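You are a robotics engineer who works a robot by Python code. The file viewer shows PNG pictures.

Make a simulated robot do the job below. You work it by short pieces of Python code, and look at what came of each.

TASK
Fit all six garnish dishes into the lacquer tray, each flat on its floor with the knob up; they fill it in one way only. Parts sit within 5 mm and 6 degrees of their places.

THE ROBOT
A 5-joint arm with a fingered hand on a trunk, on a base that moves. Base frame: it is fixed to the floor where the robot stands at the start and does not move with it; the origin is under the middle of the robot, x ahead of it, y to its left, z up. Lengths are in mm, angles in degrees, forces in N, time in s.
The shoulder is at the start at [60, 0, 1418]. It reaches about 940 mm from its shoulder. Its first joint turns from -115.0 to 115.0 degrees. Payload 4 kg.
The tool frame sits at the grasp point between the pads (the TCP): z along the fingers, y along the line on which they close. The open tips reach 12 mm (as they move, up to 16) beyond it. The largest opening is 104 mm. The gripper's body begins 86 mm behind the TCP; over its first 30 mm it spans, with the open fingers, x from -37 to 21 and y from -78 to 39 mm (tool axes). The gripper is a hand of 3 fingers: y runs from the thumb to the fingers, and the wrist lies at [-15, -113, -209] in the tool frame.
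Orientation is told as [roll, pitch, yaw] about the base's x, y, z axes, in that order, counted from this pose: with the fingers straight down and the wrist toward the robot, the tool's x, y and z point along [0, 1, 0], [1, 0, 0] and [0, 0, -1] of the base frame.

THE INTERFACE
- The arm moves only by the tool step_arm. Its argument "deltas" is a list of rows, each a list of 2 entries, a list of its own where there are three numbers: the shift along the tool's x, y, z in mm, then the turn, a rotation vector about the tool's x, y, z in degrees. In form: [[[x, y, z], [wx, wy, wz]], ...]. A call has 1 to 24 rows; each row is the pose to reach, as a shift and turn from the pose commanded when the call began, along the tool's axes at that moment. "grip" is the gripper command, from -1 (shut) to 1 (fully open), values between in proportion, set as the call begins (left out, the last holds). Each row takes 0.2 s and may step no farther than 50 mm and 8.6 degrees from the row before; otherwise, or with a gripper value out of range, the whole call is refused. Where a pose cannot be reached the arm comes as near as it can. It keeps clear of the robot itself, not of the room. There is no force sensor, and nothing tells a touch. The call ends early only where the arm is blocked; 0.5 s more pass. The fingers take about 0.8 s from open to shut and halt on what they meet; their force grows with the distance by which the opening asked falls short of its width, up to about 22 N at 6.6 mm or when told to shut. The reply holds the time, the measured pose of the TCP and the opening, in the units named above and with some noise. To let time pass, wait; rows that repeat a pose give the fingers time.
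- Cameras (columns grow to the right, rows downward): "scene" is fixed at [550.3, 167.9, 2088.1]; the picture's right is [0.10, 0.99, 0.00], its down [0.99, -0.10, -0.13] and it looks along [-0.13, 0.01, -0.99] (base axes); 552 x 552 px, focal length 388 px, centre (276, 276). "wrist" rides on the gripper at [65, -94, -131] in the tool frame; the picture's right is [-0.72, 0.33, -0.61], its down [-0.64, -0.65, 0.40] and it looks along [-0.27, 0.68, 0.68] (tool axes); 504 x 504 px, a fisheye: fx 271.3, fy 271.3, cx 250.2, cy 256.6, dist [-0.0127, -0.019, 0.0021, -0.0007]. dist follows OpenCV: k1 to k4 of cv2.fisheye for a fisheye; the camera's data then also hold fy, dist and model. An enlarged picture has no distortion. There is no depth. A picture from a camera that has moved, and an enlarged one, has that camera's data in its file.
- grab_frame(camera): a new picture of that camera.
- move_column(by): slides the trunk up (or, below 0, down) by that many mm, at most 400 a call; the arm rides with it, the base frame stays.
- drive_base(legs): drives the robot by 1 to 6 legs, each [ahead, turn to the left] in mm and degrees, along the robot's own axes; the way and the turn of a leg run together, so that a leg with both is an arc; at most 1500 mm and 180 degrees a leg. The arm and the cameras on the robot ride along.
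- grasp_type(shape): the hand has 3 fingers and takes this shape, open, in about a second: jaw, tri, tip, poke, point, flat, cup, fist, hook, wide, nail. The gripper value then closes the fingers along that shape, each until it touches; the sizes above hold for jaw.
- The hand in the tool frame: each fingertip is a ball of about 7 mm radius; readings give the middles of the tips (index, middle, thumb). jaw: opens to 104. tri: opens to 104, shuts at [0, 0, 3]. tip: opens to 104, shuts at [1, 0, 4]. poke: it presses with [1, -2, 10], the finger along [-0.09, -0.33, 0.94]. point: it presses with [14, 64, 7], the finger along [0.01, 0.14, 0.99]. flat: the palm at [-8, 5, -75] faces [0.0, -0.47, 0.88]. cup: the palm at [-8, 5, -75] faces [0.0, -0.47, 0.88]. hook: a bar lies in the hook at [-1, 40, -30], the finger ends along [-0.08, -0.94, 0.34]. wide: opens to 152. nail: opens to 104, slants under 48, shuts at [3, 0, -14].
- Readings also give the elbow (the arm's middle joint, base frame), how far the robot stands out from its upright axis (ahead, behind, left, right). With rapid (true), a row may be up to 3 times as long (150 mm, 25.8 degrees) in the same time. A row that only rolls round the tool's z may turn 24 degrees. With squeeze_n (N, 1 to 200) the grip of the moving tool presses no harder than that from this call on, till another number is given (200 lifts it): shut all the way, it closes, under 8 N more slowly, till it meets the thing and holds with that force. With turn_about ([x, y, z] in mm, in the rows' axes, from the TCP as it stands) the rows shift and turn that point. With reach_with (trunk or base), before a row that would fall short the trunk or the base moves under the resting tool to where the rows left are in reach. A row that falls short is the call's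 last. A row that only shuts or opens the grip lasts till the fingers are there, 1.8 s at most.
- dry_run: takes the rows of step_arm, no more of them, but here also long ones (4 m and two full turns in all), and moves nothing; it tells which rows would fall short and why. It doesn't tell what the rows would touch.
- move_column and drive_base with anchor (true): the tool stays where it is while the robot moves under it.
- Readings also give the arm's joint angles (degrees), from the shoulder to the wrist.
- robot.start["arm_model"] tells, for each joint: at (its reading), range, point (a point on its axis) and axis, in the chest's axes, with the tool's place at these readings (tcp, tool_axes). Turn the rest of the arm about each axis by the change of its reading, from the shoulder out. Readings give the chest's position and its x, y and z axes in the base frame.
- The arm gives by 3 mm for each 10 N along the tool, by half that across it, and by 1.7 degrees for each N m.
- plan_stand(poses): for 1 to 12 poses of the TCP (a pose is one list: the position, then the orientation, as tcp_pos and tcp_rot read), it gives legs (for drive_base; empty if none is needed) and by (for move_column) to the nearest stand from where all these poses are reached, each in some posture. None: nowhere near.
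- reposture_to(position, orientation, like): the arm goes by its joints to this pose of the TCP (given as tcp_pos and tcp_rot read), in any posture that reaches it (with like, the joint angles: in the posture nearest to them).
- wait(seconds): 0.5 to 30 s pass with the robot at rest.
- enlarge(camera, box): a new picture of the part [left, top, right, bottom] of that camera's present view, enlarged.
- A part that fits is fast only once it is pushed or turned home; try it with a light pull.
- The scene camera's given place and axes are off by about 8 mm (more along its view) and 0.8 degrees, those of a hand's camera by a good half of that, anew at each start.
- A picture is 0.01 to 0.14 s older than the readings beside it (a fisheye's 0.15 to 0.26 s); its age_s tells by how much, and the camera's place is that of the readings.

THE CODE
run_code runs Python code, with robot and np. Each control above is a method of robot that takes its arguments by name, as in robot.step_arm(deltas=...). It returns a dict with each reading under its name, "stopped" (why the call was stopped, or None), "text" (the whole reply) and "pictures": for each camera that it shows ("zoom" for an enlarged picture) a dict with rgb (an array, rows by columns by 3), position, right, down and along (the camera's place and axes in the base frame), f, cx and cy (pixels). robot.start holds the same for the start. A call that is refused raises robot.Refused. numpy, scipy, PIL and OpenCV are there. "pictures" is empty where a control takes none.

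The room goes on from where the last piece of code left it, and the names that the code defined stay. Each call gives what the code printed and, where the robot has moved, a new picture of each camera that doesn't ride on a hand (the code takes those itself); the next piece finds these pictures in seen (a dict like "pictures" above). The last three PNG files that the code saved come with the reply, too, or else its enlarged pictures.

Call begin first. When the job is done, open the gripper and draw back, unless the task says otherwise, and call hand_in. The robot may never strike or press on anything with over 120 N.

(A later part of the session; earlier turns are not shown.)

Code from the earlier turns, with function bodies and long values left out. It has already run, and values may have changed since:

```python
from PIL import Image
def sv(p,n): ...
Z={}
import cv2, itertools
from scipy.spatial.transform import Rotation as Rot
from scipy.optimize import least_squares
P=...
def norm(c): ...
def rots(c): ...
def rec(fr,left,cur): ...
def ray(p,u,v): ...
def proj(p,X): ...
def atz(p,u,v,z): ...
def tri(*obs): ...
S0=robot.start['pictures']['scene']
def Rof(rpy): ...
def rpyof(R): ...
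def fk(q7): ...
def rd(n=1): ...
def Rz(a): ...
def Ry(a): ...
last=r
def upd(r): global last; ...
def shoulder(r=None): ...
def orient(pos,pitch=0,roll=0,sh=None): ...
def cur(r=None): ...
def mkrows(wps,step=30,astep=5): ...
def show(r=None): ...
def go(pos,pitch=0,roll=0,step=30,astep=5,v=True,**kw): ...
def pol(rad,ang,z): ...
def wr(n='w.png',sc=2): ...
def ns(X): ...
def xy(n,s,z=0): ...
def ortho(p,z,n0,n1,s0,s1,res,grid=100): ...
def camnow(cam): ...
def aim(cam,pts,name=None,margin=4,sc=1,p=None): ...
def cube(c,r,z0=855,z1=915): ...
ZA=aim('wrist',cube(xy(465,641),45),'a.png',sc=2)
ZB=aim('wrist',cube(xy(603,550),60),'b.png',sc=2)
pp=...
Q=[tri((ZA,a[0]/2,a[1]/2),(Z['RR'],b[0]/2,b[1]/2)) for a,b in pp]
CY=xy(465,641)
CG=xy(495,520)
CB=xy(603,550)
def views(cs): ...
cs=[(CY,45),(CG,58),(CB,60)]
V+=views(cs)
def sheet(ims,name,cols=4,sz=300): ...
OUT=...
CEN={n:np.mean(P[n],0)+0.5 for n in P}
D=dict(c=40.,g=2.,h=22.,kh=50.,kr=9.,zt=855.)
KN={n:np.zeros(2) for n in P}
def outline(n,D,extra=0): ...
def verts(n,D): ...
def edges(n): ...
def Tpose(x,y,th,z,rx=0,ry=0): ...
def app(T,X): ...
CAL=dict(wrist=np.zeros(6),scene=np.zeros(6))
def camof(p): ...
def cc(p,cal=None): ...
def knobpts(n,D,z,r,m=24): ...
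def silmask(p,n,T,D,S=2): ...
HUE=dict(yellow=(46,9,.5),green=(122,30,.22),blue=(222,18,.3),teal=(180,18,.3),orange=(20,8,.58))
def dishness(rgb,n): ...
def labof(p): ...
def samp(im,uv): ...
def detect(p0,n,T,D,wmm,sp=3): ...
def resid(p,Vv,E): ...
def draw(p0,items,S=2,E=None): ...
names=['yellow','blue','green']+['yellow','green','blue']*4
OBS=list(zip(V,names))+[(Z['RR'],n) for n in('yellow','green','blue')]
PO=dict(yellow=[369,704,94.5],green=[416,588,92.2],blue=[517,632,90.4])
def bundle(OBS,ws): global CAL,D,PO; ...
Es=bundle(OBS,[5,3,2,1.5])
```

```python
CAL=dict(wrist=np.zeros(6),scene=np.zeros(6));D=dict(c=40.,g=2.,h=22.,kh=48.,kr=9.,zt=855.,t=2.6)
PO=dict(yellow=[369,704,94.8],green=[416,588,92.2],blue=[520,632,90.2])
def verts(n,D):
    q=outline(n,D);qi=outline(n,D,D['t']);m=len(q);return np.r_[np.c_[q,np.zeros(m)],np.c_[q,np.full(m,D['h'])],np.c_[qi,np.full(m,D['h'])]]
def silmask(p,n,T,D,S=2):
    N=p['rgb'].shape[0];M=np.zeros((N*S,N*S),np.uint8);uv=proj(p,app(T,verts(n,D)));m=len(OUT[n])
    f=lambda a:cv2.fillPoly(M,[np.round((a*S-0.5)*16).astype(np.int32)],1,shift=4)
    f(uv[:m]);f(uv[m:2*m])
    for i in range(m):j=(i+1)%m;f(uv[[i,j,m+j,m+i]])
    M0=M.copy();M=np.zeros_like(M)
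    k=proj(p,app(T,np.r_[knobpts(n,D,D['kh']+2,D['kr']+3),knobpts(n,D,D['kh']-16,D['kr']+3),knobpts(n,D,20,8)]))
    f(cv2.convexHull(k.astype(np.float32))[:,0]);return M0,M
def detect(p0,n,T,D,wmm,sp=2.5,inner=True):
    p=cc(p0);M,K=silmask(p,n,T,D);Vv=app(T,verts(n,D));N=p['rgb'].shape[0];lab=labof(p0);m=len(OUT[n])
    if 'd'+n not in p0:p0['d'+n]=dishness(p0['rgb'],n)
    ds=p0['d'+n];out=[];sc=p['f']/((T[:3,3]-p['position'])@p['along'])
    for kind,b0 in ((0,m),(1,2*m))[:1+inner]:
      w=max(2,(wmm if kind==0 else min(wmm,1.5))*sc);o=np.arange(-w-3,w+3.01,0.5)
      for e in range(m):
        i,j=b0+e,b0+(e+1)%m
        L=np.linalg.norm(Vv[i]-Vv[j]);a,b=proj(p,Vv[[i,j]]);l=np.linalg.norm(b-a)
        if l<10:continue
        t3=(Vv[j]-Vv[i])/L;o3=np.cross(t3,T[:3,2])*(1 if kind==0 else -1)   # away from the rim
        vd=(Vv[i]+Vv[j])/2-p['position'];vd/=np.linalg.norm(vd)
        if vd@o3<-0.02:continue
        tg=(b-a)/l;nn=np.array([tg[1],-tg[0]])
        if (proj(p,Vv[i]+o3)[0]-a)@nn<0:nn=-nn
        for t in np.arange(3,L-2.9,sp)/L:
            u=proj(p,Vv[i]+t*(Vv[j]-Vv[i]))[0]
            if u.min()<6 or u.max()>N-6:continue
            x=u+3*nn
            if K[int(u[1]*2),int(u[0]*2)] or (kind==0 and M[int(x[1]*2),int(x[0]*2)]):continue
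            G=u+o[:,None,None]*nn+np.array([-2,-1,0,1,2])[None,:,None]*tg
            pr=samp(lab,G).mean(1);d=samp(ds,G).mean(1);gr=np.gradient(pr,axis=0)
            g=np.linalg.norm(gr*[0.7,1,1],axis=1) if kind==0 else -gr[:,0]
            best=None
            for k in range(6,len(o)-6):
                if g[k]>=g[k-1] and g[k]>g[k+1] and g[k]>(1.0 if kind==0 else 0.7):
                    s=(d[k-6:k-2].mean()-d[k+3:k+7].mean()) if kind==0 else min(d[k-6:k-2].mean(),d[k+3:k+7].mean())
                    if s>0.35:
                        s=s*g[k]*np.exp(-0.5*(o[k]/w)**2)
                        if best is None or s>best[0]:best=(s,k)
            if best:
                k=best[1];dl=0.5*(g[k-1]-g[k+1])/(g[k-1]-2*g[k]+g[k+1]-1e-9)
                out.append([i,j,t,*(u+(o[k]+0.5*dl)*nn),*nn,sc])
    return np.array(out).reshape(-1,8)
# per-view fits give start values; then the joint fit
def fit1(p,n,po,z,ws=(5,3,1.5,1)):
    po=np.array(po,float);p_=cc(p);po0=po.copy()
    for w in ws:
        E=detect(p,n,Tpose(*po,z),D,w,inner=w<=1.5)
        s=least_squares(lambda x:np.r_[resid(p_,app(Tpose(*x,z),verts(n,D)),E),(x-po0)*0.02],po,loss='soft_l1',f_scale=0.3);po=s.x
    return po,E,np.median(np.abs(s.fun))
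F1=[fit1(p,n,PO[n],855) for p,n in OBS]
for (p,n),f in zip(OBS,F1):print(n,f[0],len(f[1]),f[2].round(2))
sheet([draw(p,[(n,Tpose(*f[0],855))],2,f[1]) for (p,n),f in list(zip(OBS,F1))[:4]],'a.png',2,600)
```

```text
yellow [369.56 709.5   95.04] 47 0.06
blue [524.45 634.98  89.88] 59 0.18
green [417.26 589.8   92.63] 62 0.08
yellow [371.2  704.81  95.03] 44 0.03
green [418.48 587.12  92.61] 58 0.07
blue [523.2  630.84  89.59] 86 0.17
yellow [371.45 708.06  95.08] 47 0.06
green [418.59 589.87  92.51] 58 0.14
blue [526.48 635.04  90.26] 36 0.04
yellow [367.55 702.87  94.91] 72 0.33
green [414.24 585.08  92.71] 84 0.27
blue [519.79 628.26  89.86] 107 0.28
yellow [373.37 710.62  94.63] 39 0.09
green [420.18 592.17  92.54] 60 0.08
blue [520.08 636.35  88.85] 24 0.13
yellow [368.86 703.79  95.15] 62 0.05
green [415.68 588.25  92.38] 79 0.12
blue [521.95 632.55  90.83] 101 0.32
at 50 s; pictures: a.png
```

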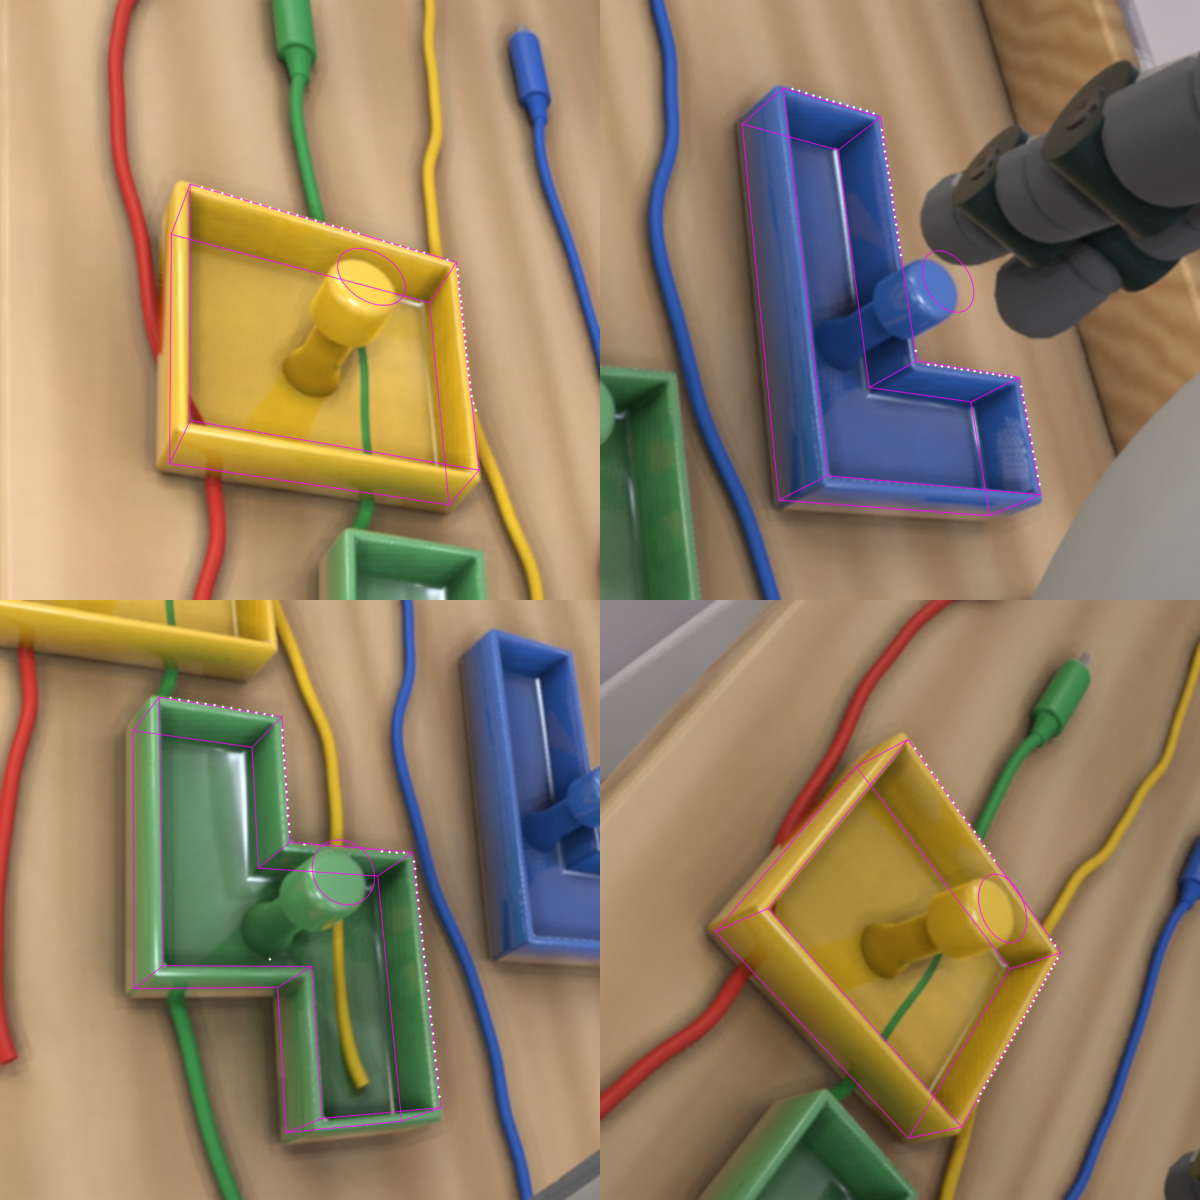

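```python
def bundle(OBS,ws,E0=None,dk=('c','g','zt','t')):
    global CAL,D,PO
    ns_=list(PO);k0=12+len(dk);D0=dict(c=40,g=1.5,zt=855,t=2.5,h=22);DS=dict(c=1,g=1,zt=20,t=1,h=3)
    def unpack(x):
        cal=dict(wrist=x[:6],scene=x[6:12]);d=dict(D);d.update(zip(dk,x[12:k0]));po={n:x[k0+3*i:k0+3+3*i] for i,n in enumerate(ns_)};return cal,d,po
    for w in ws:
        Es=E0 or [detect(p,n,Tpose(*PO[n],D['zt']),D,w) for p,n in OBS];E0=None
        def f(x):
            cal,d,po=unpack(x);rs=[resid(cc(p,cal),app(Tpose(*po[n],d['zt']),verts(n,d)),E) for (p,n),E in zip(OBS,Es) if len(E)]
            return np.concatenate(rs+[np.tile(np.r_[x[:3]/0.5,x[3:6]/5,x[6:9]/0.8,x[9:12]/8,[(d[k]-D0[k])/DS[k] for k in dk]]*.2,10)])
        x0=np.r_[CAL['wrist'],CAL['scene'],[D[k] for k in dk],np.concatenate([PO[n] for n in ns_])]
        s=least_squares(f,x0,loss='soft_l1',f_scale=0.3);CAL,D,PO=unpack(s.x)
        print(w,len(s.fun),'med',np.median(np.abs(s.fun)).round(2),CAL,{k:round(float(v),2) for k,v in D.items()})
    print(PO);return Es
Es=bundle(OBS,[0,2,1.5,1.2,1],E0=[f[1][f[1][:,0]<2*len(OUT[n])] for f,(p,n) in zip(F1,OBS)])
print([ (len(E),float(resid(cc(p),app(Tpose(*PO[n],D['zt']),verts(n,D)),E).std().round(2))) for (p,n),E in zip(OBS,Es)])
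sheet([draw(OBS[i][0],[(OBS[i][1],Tpose(*PO[OBS[i][1]],D['zt']))],2,Es[i]) for i in (0,1,9,12)],'a.png',2,600)
```

```text
0 1073 med 0.16 {'wrist': array([-0.2 , -0.03, -0.07, -3.41, -1.53, 19.47]), 'scene': array([ 0.51,  0.98,  0.18, -4.51, 14.88, 37.53])} {'c': 39.2, 'g': 1.59, 'h': 22.0, 'kh': 48.0, 'kr': 9.0, 'zt': 847.54, 't': 2.5}
2 1921 med 0.17 {'wrist': array([-0.07, -0.03, -0.04, -3.81, -0.92, 20.56]), 'scene': array([ 0.46,  0.52,  0.23,  7.19, 11.59, 39.34])} {'c': 38.94, 'g': 0.74, 'h': 22.0, 'kh': 48.0, 'kr': 9.0, 'zt': 847.74, 't': 3.03}
1.5 2011 med 0.18 {'wrist': array([-0.14,  0.06, -0.1 , -4.49, -1.3 , 21.23]), 'scene': array([ 0.38,  0.43,  0.22,  9.24, 10.12, 39.  ])} {'c': 38.93, 'g': 0.72, 'h': 22.0, 'kh': 48.0, 'kr': 9.0, 'zt': 847.64, 't': 3.04}
1.2 2004 med 0.17 {'wrist': array([-0.13,  0.05, -0.11, -4.46, -1.25, 21.47]), 'scene': array([ 0.41,  0.42,  0.21,  9.9 , 10.77, 39.84])} {'c': 38.9, 'g': 0.72, 'h': 22.0, 'kh': 48.0, 'kr': 9.0, 'zt': 847.64, 't': 3.04}
1 1962 med 0.17 {'wrist': array([-0.07,  0.01, -0.16, -4.27, -0.94, 21.7 ]), 'scene': array([ 0.45,  0.34,  0.14, 12.05, 12.27, 40.58])} {'c': 38.84, 'g': 0.71, 'h': 22.0, 'kh': 48.0, 'kr': 9.0, 'zt': 847.68, 't': 3.03}
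{'yellow': array([375.65, 709.09,  94.98]), 'green': array([421.2 , 595.86,  92.55]), 'blue': array([524.63, 638.66,  90.18])}
[(81, 0.45), (126, 0.12), (85, 0.18), (53, 0.32), (83, 0.11), (64, 0.21), (95, 0.22), (100, 0.18), (77, 0.28), (96, 0.21), (114, 0.55), (106, 0.34), (86, 0.32), (124, 0.15), (125, 0.28), (103, 0.13), (126, 0.14), (158, 0.16)]
at 50 s; pictures: a.png
```

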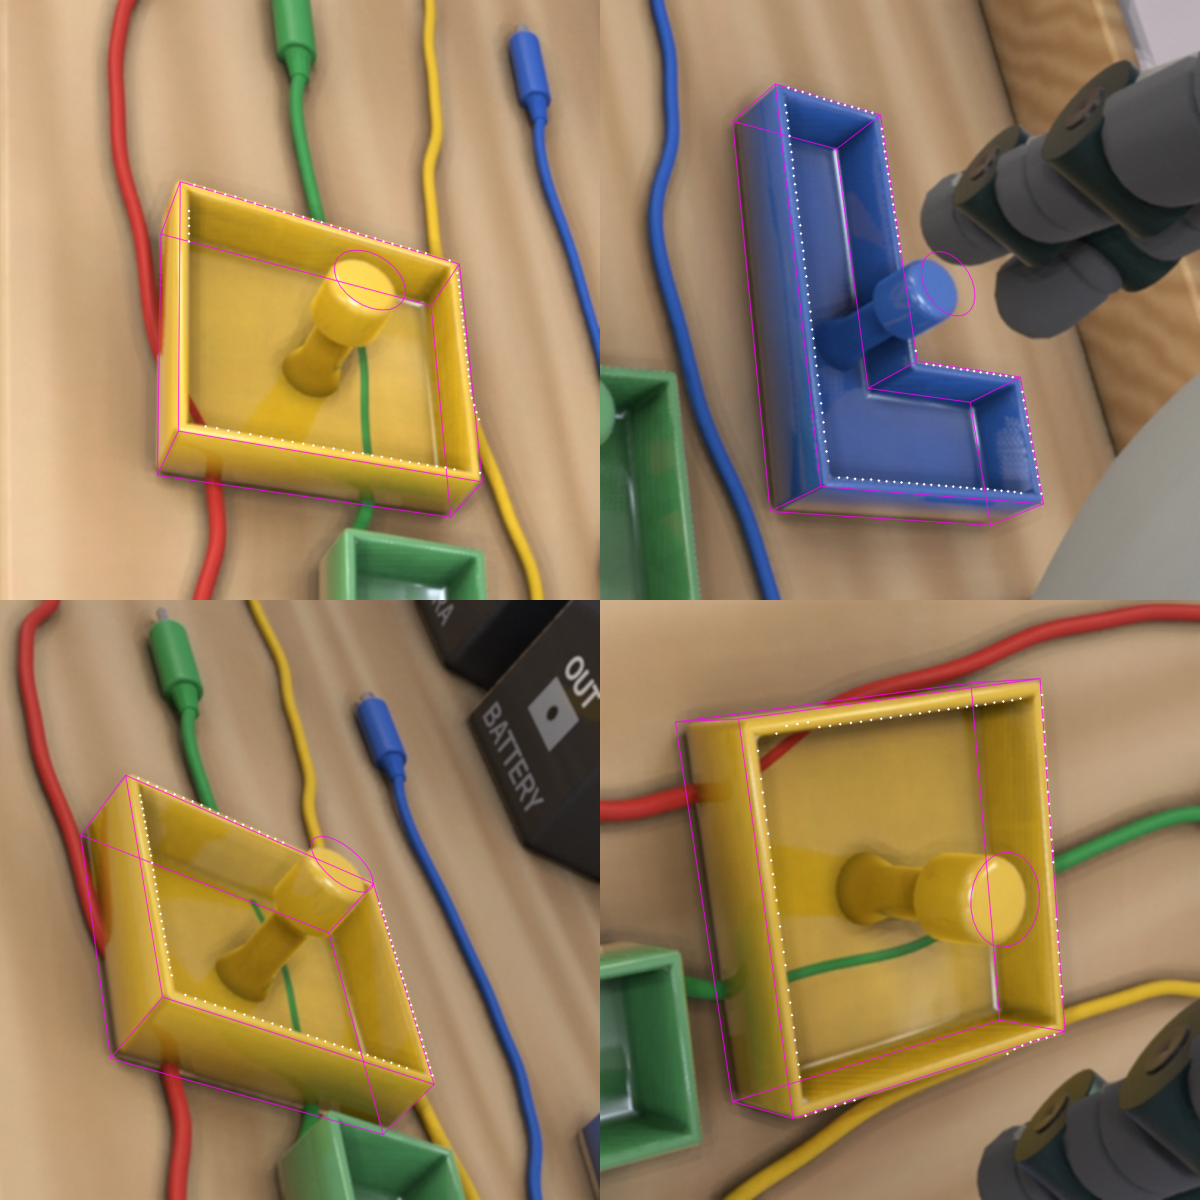

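```python
def Ttool(r=None):
    r=r or last;T=np.eye(4);T[:3,:3]=Rof(r['tcp_rot']);T[:3,3]=r['tcp_pos'];return T
def drawtips(p0,S=2,im=None):
    im=cv2.resize(p0['rgb'],None,fx=S,fy=S,interpolation=cv2.INTER_CUBIC) if im is None else im
    X=app(Ttool(),last['fingertips'])
    for p,col in((p0,(255,0,0)),(cc(p0),(0,255,0))):
        for x in X:
            d=x-p['position'];d/=np.linalg.norm(d);a=np.cross(d,[0.3,1,0.2]);a/=np.linalg.norm(a);b=np.cross(d,a)
            t=np.linspace(0,6.283,30);uv=proj(p,x+7*(np.outer(np.cos(t),a)+np.outer(np.sin(t),b)))*S
            cv2.polylines(im,[uv.astype(np.int32)],True,col,1,cv2.LINE_AA)
    return im
upd(robot.wait(seconds=0.5))
X=app(Ttool(),last['fingertips'])
a=aim('wrist',X[:2],margin=30);b=aim('wrist',X[2:],margin=40);c=aim('scene',X,margin=10)
upd(robot.step_arm(deltas=[[[0,0,0],[0,0,0]]]*3,grip=-0.6));upd(robot.wait(seconds=0.5));print(last['grip_width'],last['fingertips'])
X2=app(Ttool(),last['fingertips']);d=aim('wrist',X2,margin=30);imd=drawtips(d)
upd(robot.step_arm(deltas=[[[0,0,0],[0,0,0]]]*3,grip=1));upd(robot.wait(seconds=0.5))
sheet([drawtips(a),drawtips(b),drawtips(c),imd],'a.png',2,550)
```

```text
20.4 [[6.1, 17.3, 3.9], [-11.0, 16.8, 4.7], [0.2, -17.6, 3.1]]
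at 56 s; pictures: scene, a.png
```

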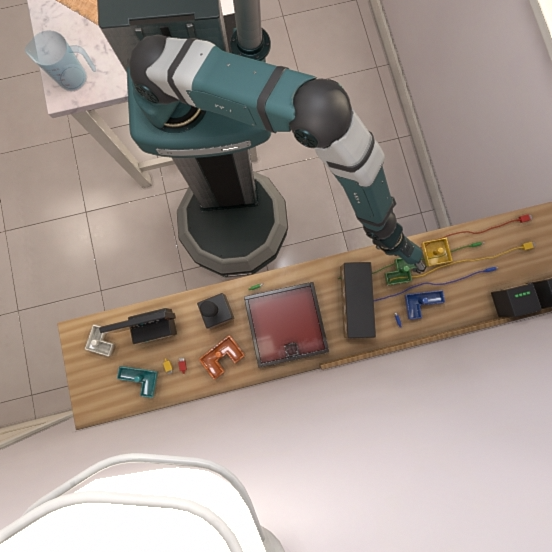

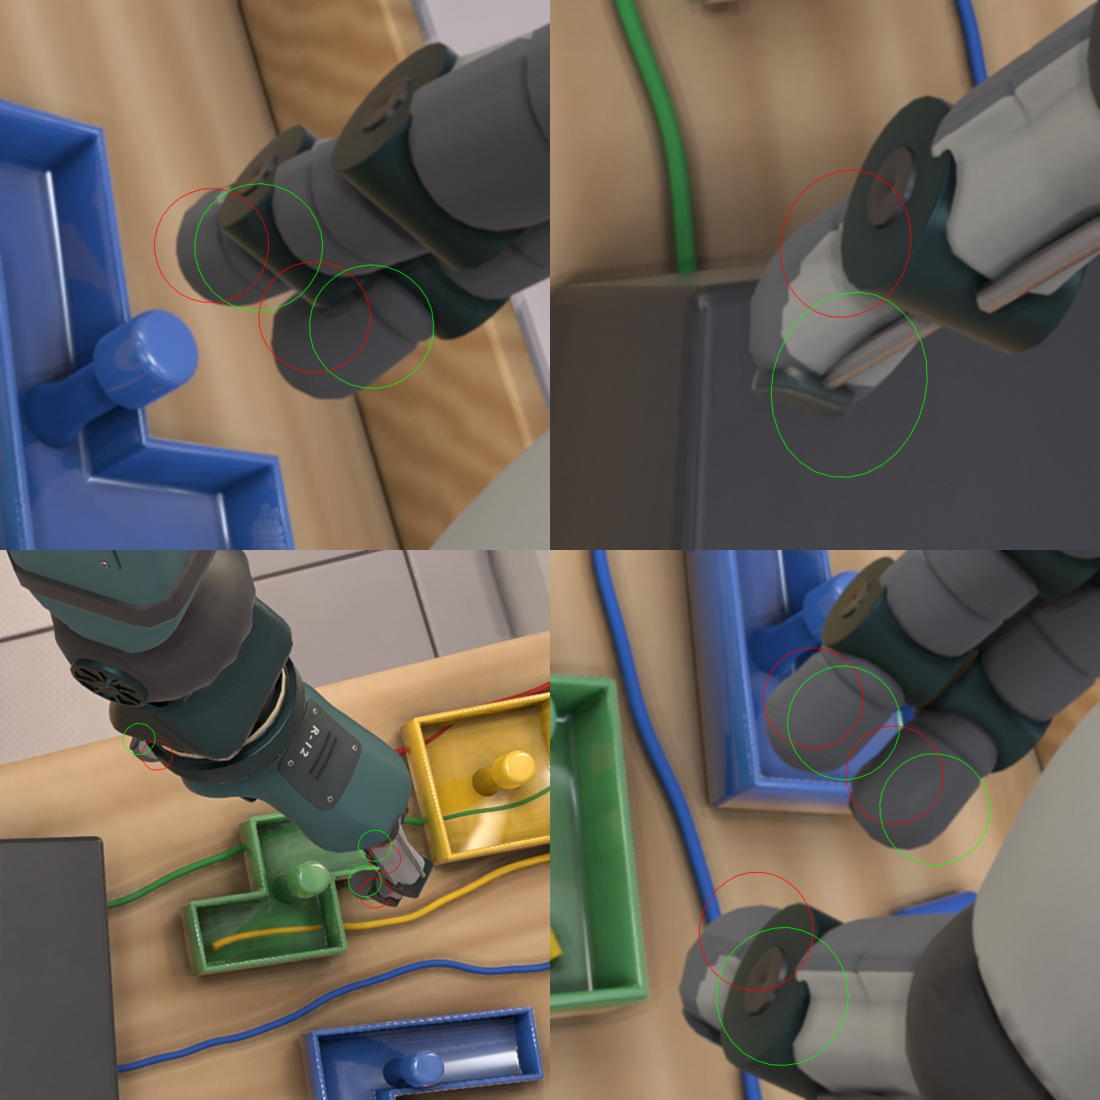

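```python
nm=['yellow','green','blue']
def addv(idx=(0,1,2)):
    for i,v in zip(idx,views([cs[i] for i in idx])): OBS.append((v,nm[i]))
n0=len(OBS)
go(xy(460,480,1150));addv()
go(xy(460,540,950));addv((0,1))
go(xy(500,500,1000),v=False);go(xy(560,490,960));addv((0,1,2))
go(xy(520,480,1030),v=False)
go(xy(380,480,1000));addv()
go(xy(480,330,1060));addv()
TV=[]
CT=xy(572,121)
def trayv():
    upd(robot.wait(seconds=0.8));p=camnow('wrist');TV.append(aim('wrist',[xy(572+a*112,121+b*112,875) for a in(-1,1) for b in (-1,1)],p=p))
go(xy(560,130,1100));trayv()
go(xy(600,110,1000));trayv()
go(xy(560,130,1080),roll=-40,pitch=10);trayv()
go(xy(560,60,1180));trayv()
go(xy(600,60,1100),roll=20,pitch=10);trayv()
go(xy(480,330,1100))
sheet([v['rgb'] for v in TV],'a.png',3,400)
sheet([draw(p,[(n,Tpose(*PO[n],D['zt']))],1) for p,n in OBS[n0:]],'b.png',4,280)
```

```text
tcp [386.7, 538.6, 1148.8] [0.0, -0.4, 57.5] w 102.6 q [-57.4, 47.2, 0.0, 96.3, 0.0, -0.8, -0.1] chest [0.3, -0.3, 1418.9] hd 0.0 t 57.4
tcp [380.3, 597.8, 950.6] [-0.1, 0.3, 60.7] w 102.6 q [-60.5, 80.5, 0.0, 66.5, 0.0, -3.7, -0.2] chest [-0.1, -0.7, 1418.9] hd 0.0 t 60.3
tcp [486.9, 563.9, 960.8] [-0.2, 0.3, 52.1] w 102.6 q [-51.8, 83.2, 0.0, 57.5, 0.0, 2.6, -0.4] chest [0.4, -0.4, 1418.9] hd 0.0 t 63.4
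tcp [309.8, 528.5, 1001.7] [-0.3, 0.2, 63.6] w 102.6 q [-63.3, 63.8, 0.0, 97.2, 0.0, -17.8, -0.3] chest [-0.1, -0.4, 1418.9] hd 0.0 t 66.9
tcp [427.7, 394.7, 1060.3] [0.0, -0.1, 45.6] w 102.6 q [-45.5, 51.6, 0.0, 111.9, 0.0, -20.7, 0.0] chest [0.1, -0.6, 1418.9] hd 0.0 t 70.4
tcp [534.3, 208.5, 1102.0] [0.1, -0.1, 22.0] w 102.6 q [-22.0, 43.7, 0.0, 118.8, 0.0, -19.6, 0.0] chest [0.1, -0.7, 1418.9] hd 0.0 t 73.5
tcp [578.1, 194.8, 1000.1] [0.1, 0.1, 18.9] w 102.6 q [-18.9, 62.1, 0.0, 103.8, 0.0, -22.8, 0.0] chest [0.0, -0.6, 1418.9] hd 0.0 t 76.1
tcp [536.0, 208.3, 1079.2] [-17.7, 14.9, 57.0] w 102.6 q [-24.8, 47.4, 0.0, 110.3, 0.0, -4.8, -40.1] chest [-0.2, -0.6, 1418.9] hd 0.0 t 79.3
tcp [544.3, 138.0, 1179.8] [0.0, -0.1, 14.2] w 102.6 q [-14.1, 30.0, 0.0, 124.3, 0.0, -11.4, -0.1] chest [0.0, -0.8, 1418.9] hd 0.0 t 82.8
tcp [586.1, 142.1, 1099.7] [9.2, 11.2, -3.7] w 102.6 q [-12.5, 46.3, 0.0, 107.4, 0.0, -0.8, 20.0] chest [0.4, -0.6, 1418.9] hd 0.0 t 85.0
tcp [429.2, 395.3, 1101.2] [-0.1, 0.5, 45.6] w 102.6 q [-45.4, 45.3, 0.0, 113.9, 0.0, -15.8, -0.1] chest [0.0, -0.3, 1418.9] hd 0.0 t 88.4
at 88 s; pictures: scene, a.png, b.png
```

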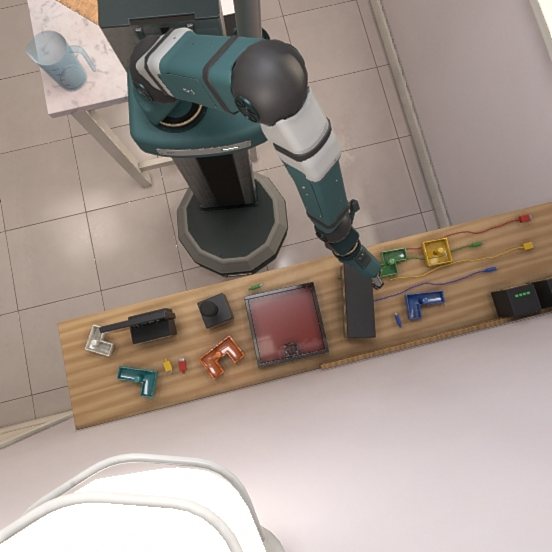

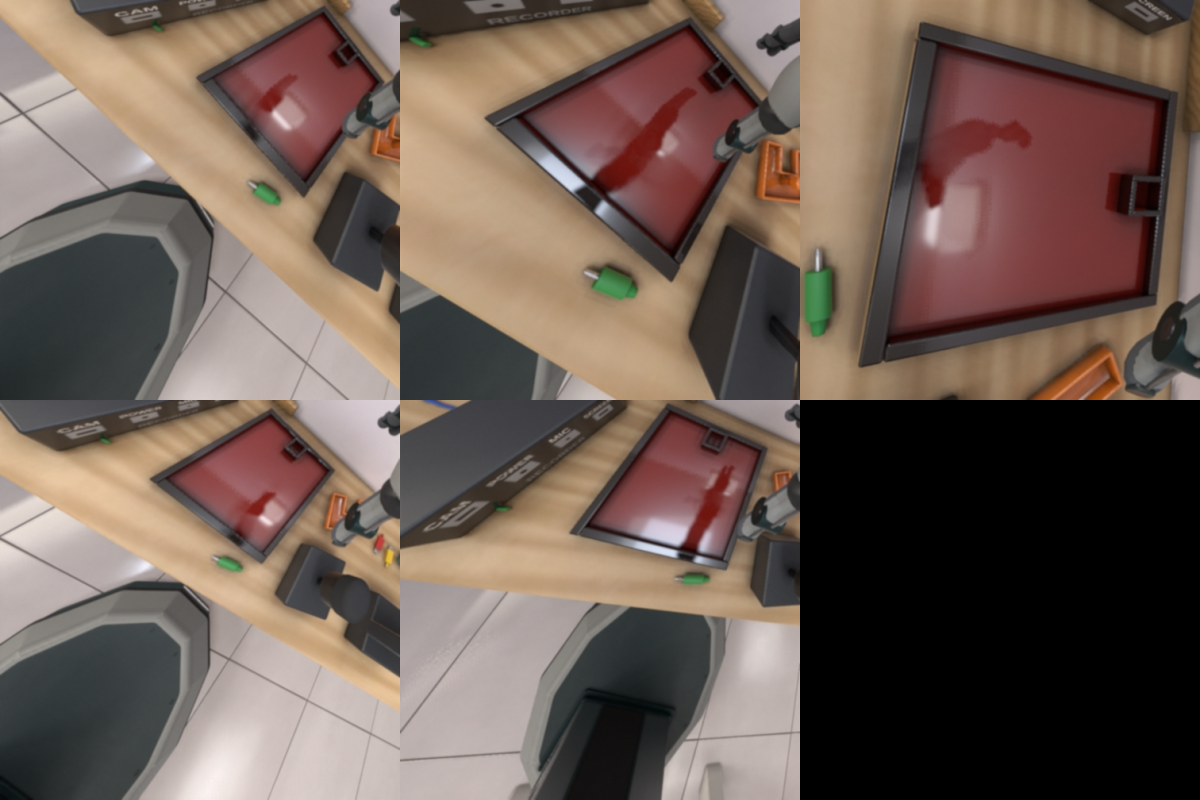

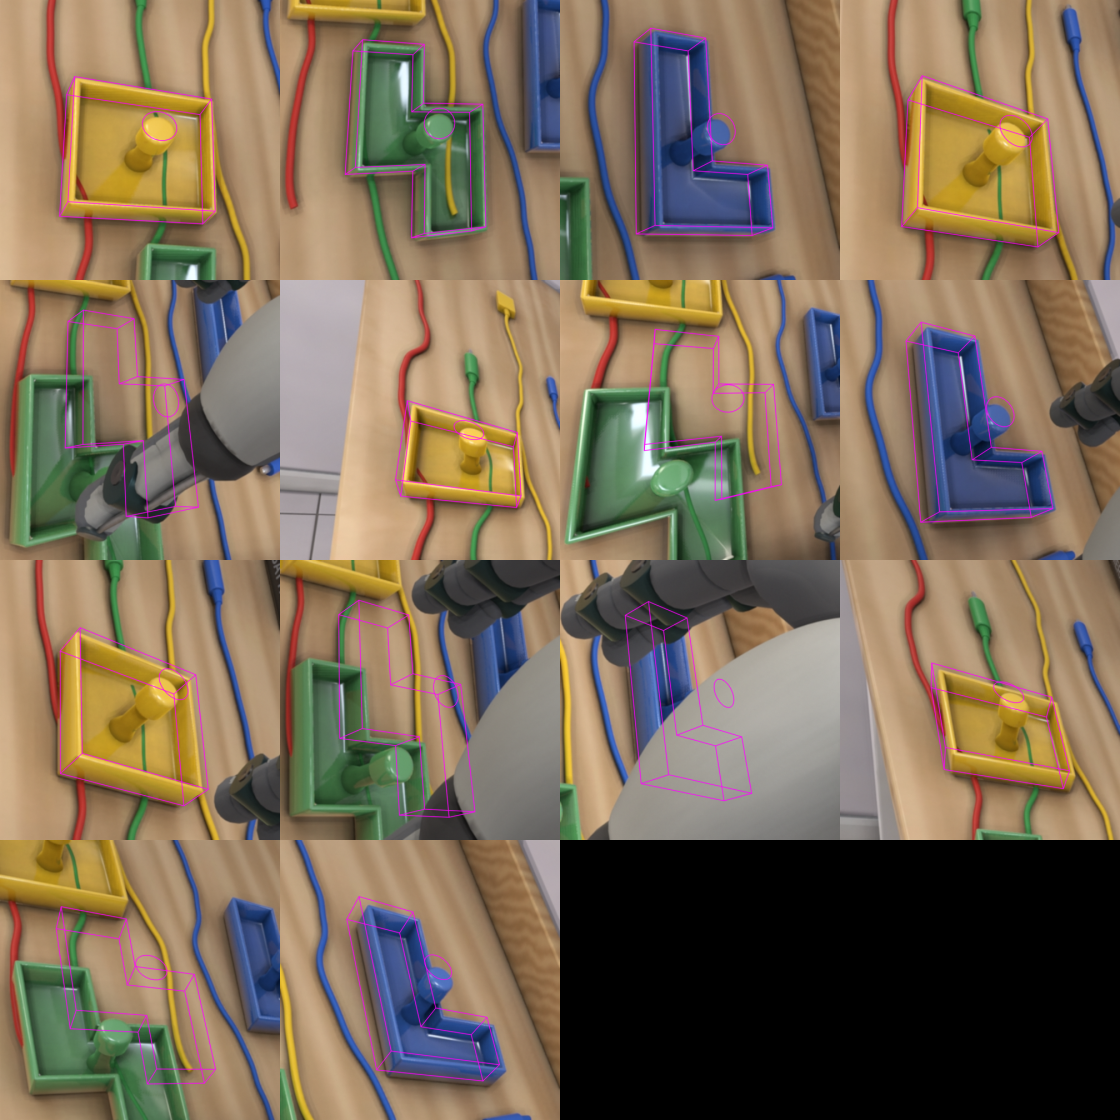

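```python
go(pol(420,20,1150),v=False);go(pol(400,-20,1150),v=False);go(pol(400,-55,1150));upd(robot.wait(seconds=0.5))
Z2={}
for n,b in dict(T=[238,275,338,375],LL=[75,305,175,405],RR=[370,230,470,330],O=[175,300,267,392]).items():
    Z2[n]=robot.enlarge(camera='scene',box=b)['pictures']['zoom']
S1=camnow('scene')
df=np.clip(np.abs(S1['rgb'].astype(int)-S0['rgb'])*3,0,255).astype(np.uint8)
sheet([Z2['RR']['rgb'],df,Z2['LL']['rgb'],Z2['O']['rgb']],'a.png',2,552)
```

```text
tcp [288.6, -328.3, 1149.7] [0.1, 0.0, -57.5] w 102.6 q [57.4, 27.6, 0.0, 142.7, 0.0, -27.2, 0.2] chest [0.0, -0.8, 1418.9] hd 0.0 t 96.7
at 97 s; pictures: scene, a.png
```

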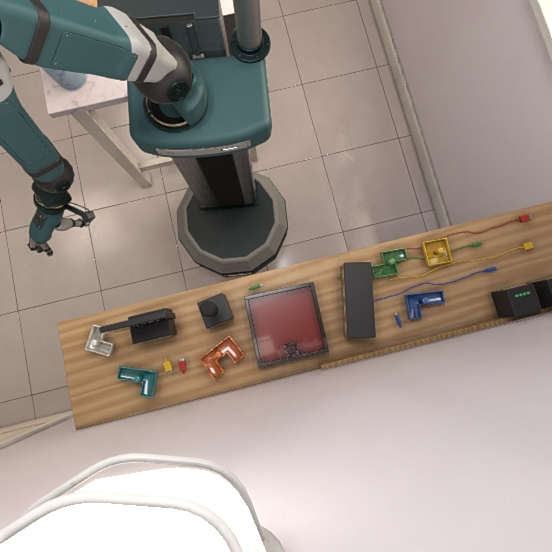

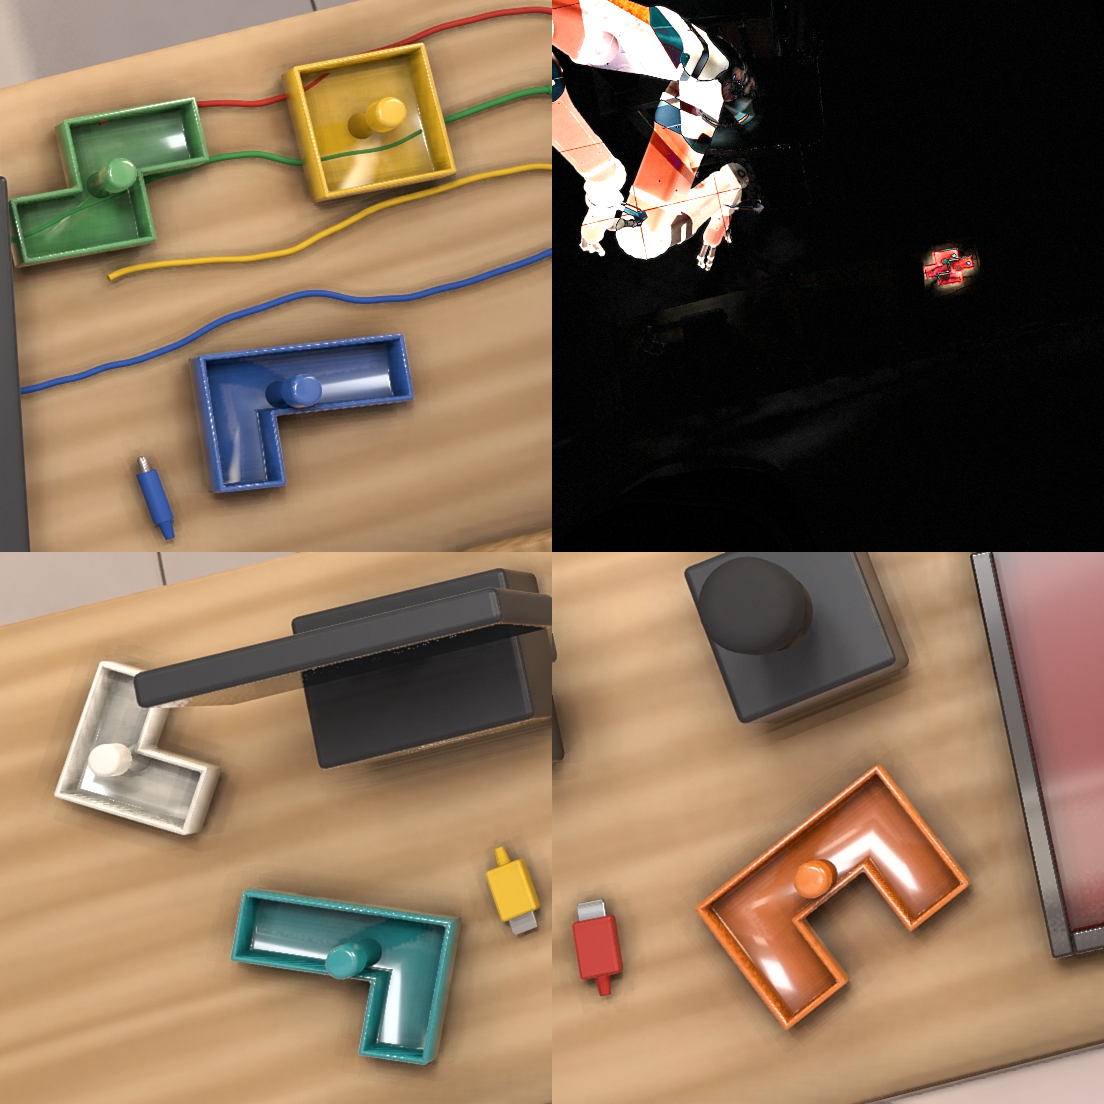

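```python
OB2=[o for i,o in enumerate(OBS) if not(o[1]=='green' and i>n0+1) and i!=n0+10]
TD=dict(i=100.5,o=110.5,z=872.,pw=17.)
def tverts(TD):
    sq=np.array([[-1,1],[-1,-1],[1,-1],[1,1.]]);z=np.zeros((4,1))
    pc=-(TD['i']-TD['pw']-1)
    return np.r_[np.c_[sq*TD['o'],z],np.c_[sq*TD['i'],z],np.c_[sq*TD['pw']+[0,pc],z]]
TE=[(b+i,b+(i+1)%4) for b in (0,4,8) for i in range(4)]
def tdetect(p0,T,TD,wmm,sp=5):
    p=cc(p0);Vv=app(T,tverts(TD));lab=labof(p0);N=p['rgb'].shape[0];out=[]
    for i,j in TE[:8]:
        L=np.linalg.norm(Vv[i]-Vv[j]);t3=(Vv[j]-Vv[i])/L;o3=np.cross(t3,T[:3,2])*(1 if i<4 else -1)
        for t in np.arange(6,L-5.9,sp)/L:
            X=Vv[i]+t*(Vv[j]-Vv[i])
            if (X-p['position'])@p['along']<30:continue
            u,u2,u3=proj(p,[X,X+t3,X+o3]);tg=(u2-u)/np.linalg.norm(u2-u);nn=np.array([tg[1],-tg[0]]);sc=(u3-u)@nn
            if sc<0:nn=-nn;sc=-sc
            if u.min()<6 or u.max()>N-6:continue
            w=max(2,wmm*sc);o=np.arange(-w-3,w+3.01,0.5)
            G=u+o[:,None,None]*nn+np.array([-2,-1,0,1,2])[None,:,None]*tg
            pr=samp(lab,G).mean(1);gr=np.gradient(pr,axis=0)
            ch=pr[:,2] if i<4 else pr[:,1];g=np.gradient(ch);best=None
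            vd=X-p['position'];vd/=np.linalg.norm(vd)
            if i<4 and vd@o3<-0.02: continue
            for k in range(6,len(o)-6):
                if g[k]>=g[k-1] and g[k]>g[k+1] and g[k]>0.6 and np.abs(pr[k-6:k-3,1:]).max()<9 and ch[k+3:k+7].mean()>(14 if i<4 else 9):
                    s=g[k]*np.exp(-0.5*(o[k]/w)**2)
                    if best is None or s>best[0]:best=(s,k)
            if best:
                k=best[1];dl=0.5*(g[k-1]-g[k+1])/(g[k-1]-2*g[k]+g[k+1]-1e-9)
                out.append([i,j,t,*(u+(o[k]+0.5*dl)*nn),*nn,sc])
    return np.array(out).reshape(-1,8)
def tfit(p,po,ws=(9,5,2.5,1.5),fz=False):
    po=np.array(po,float);p_=cc(p);z=TD['z']
    for w in ws:
        E=tdetect(p,Tpose(*po,z),TD,w);x0=np.r_[po,z]
        s=least_squares(lambda x:np.r_[resid(p_,app(Tpose(*x),tverts(TD)),E),(x-x0)*[.02,.02,.02,.02 if fz else 1000]],x0,loss='soft_l1',f_scale=0.3);po=s.x[:3];z=s.x[3]
    return po,z,E,np.median(np.abs(s.fun))
CAL=dict(wrist=np.array([0,0,0,-3,-1,10.]),scene=np.zeros(6));D.update(c=40,g=1.2,zt=850,t=3)
TP=[549.5,200.5,96.5];TO=TV+[Z['T'],Z2['T']]
FT=[tfit(p,TP,fz=True) for p in TO]
for f in FT:print(f[0],round(f[1],1),len(f[2]),f[3].round(2))
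sheet([draw(p,[('tray',Tpose(*f[0],f[1]))],2,f[2]) for p,f in zip(TO[:6],FT)],'a.png',3,480)
```

```text
[552.35 202.76  96.22] 873.5 165 0.53
[554.02 201.6   96.12] 873.7 181 0.46
[552.75 201.59  96.02] 874.5 144 0.36
[553.41 202.81  96.23] 874.9 278 0.69
[552.56 204.39  96.09] 872.5 197 0.5
[548.08 200.01  96.37] 880.4 262 0.27
[548.07 199.99  96.37] 880.4 264 0.27
at 97 s; pictures: a.png
```

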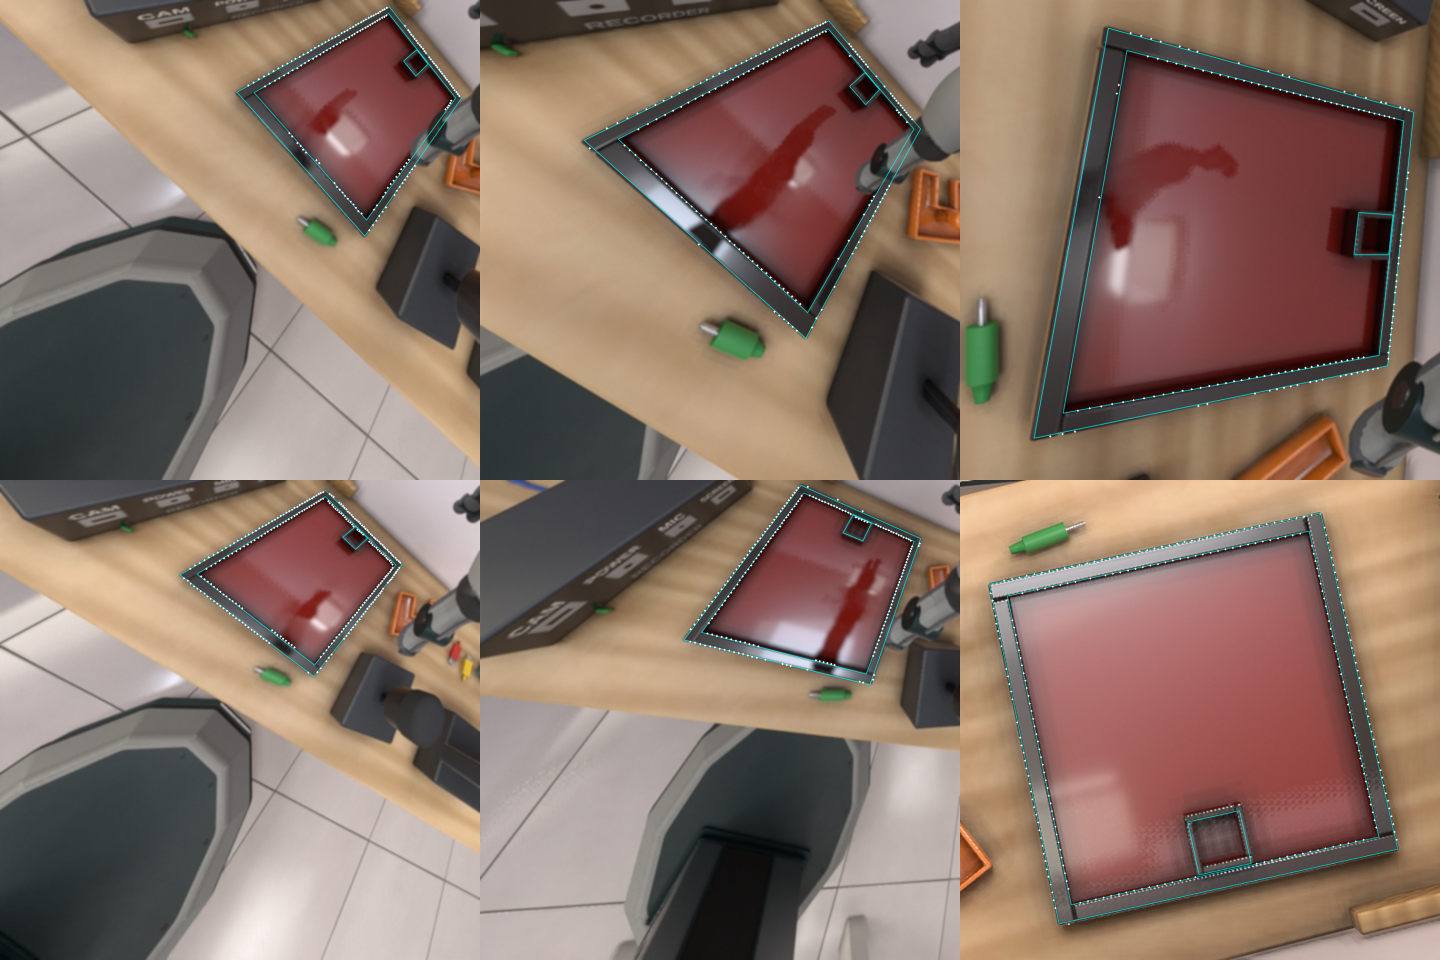

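```python
PO=dict(yellow=[372,707,94.9],green=[418.5,590,92.5],blue=[523,634,90.1])
F1=[fit1(p,n,PO[n],D['zt'],ws=(6,4,2,1.5)) for p,n in OB2]
TP=np.array([552,202,96.2])
def bundle2(ws,E0=None,ET0=None):
    global CAL,D,PO,TP,TD
    dk=('c','g','zt','t');ns_=list(PO)
    def unpack(x):
        cal=dict(wrist=x[:6],scene=x[6:12]);d=dict(D);d.update(zip(dk,x[12:16]));td=dict(TD);td.update(zip('ioz',x[16:19]));po={n:x[22+3*i:25+3*i] for i,n in enumerate(ns_)};return cal,d,td,x[19:22],po
    for w in ws:
        Es=E0 or [detect(p,n,Tpose(*PO[n],D['zt']),D,w) for p,n in OB2];E0=None
        Et=ET0 or [tdetect(p,Tpose(*TP,TD['z']),TD,w+1) for p in TO];ET0=None
        def f(x):
            cal,d,td,tp,po=unpack(x);rs=[resid(cc(p,cal),app(Tpose(*po[n],d['zt']),verts(n,d)),E) for (p,n),E in zip(OB2,Es) if len(E)]
            rs+=[0.6*resid(cc(p,cal),app(Tpose(*tp,td['z']),tverts(td)),E) for p,E in zip(TO,Et)]
            return np.concatenate(rs+[np.tile(np.r_[x[:3]/0.5,x[3:6]/[5,5,10],x[6:9]/0.8,x[9:12]/[8,8,16]]*.2,10)])
        x0=np.r_[CAL['wrist'],CAL['scene'],[D[k] for k in dk],[TD[k] for k in 'ioz'],TP,np.concatenate([PO[n] for n in ns_])]
        s=least_squares(f,x0,loss='soft_l1',f_scale=0.3);CAL,D,TD,TP,PO=unpack(s.x)
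        print(w,len(s.fun),'med',np.median(np.abs(s.fun)).round(2),CAL,{k:round(float(v),2) for k,v in {**D,**TD}.items()})
    print(PO,TP);return Es,Et
Es,Et=bundle2([0,2,1.5,1.2],E0=[f[1] for f in F1],ET0=[f[2] for f in FT])
print([ (len(E),float(np.abs(resid(cc(p),app(Tpose(*PO[n],D['zt']),verts(n,D)),E)).mean().round(2))) for (p,n),E in zip(OB2,Es) if len(E)])
print([float(np.abs(resid(cc(p),app(Tpose(*TP,TD['z']),tverts(TD)),E)).mean().round(2)) for p,E in zip(TO,Et)])
```

```text
0 4589 med 0.3 {'wrist': array([ 0.27,  0.13, -0.43, -1.38,  0.53,  8.22]), 'scene': array([ -0.06,   0.78,  -0.31, -16.78,   4.27,  -0.06])} {'c': 40.2, 'g': 0.53, 'h': 22.0, 'kh': 48.0, 'kr': 9.0, 'zt': 851.04, 't': 3.68, 'i': 100.42, 'o': 111.53, 'z': 874.73, 'pw': 17.0}
2 4524 med 0.22 {'wrist': array([ 0.27,  0.14, -0.42, -0.42,  1.04,  7.73]), 'scene': array([ -0.07,   0.75,  -0.25, -16.86,   4.18,  -0.66])} {'c': 40.14, 'g': 0.44, 'h': 22.0, 'kh': 48.0, 'kr': 9.0, 'zt': 851.79, 't': 3.8, 'i': 100.38, 'o': 111.54, 'z': 875.35, 'pw': 17.0}
1.5 4430 med 0.22 {'wrist': array([ 0.28,  0.15, -0.42, -0.4 ,  1.09,  7.64]), 'scene': array([ -0.04,   0.68,  -0.25, -15.47,   4.82,  -1.13])} {'c': 40.12, 'g': 0.42, 'h': 22.0, 'kh': 48.0, 'kr': 9.0, 'zt': 851.85, 't': 3.82, 'i': 100.42, 'o': 111.56, 'z': 875.36, 'pw': 17.0}
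1.2 4393 med 0.21 {'wrist': array([ 0.27,  0.15, -0.42, -0.42,  1.05,  7.6 ]), 'scene': array([ -0.04,   0.68,  -0.24, -15.45,   4.64,  -1.24])} {'c': 40.13, 'g': 0.44, 'h': 22.0, 'kh': 48.0, 'kr': 9.0, 'zt': 851.88, 't': 3.82, 'i': 100.45, 'o': 111.58, 'z': 875.28, 'pw': 17.0}
{'yellow': array([373.16, 705.31,  95.32]), 'green': array([420.64, 588.83,  92.81]), 'blue': array([527.29, 634.08,  90.5 ])} [553.87 199.11  96.62]
[(24, 0.93), (81, 0.43), (119, 0.68), (99, 0.14), (125, 0.23), (116, 0.25), (101, 0.22), (102, 0.31), (83, 0.49), (100, 0.11), (119, 0.17), (109, 0.12), (39, 0.17), (79, 0.11), (74, 0.18), (108, 0.19), (129, 0.21), (164, 0.23), (93, 0.47), (135, 0.25), (130, 0.27), (106, 0.19), (90, 0.38), (130, 0.22), (110, 0.17), (86, 0.32), (127, 0.46)]
[0.6, 0.92, 1.15, 0.8, 0.94, 0.26, 0.26]
at 97 s; pictures: none, as the robot has not moved
```

```python
def orthoT(p0,T,z,half,res,c=(0,0),ticks=None):
    p=cc(p0);g=np.arange(-half,half,res)+res/2;xx,yy=np.meshgrid(g+c[0],-g+c[1])
    X=app(T,np.c_[xx.ravel(),yy.ravel(),np.full(xx.size,z)]);uv=proj(p,X).astype(np.float32)-0.5
    return cv2.remap(p['rgb'],uv[:,0].reshape(xx.shape),uv[:,1].reshape(xx.shape),cv2.INTER_CUBIC)
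Ty=Tpose(*PO['yellow'],D['zt'])
ims=[orthoT(OBS[i][0],Ty,22,50,0.2) for i in (12,6,n0+3)]+[orthoT(Z2['RR'],Ty,22,50,0.2)]
for im in ims:
    for k in(50,450): im[k,::6]=(255,0,255);im[::6,k]=(255,0,255)
sheet(ims,'a.png',2,500)
Tt=Tpose(*TP,TD['z'])
ims=[orthoT(Z2['T'],Tt,0,20,0.08,c) for c in [(-100,100),(100,100),(-100,-100),(100,-100),(-15,-80),(15,-80)]]
for im in ims: im[250,::6]=(0,255,255);im[::6,250]=(0,255,255)
sheet(ims,'b.png',3,400)
```

```text
at 97 s; pictures: a.png, b.png
```

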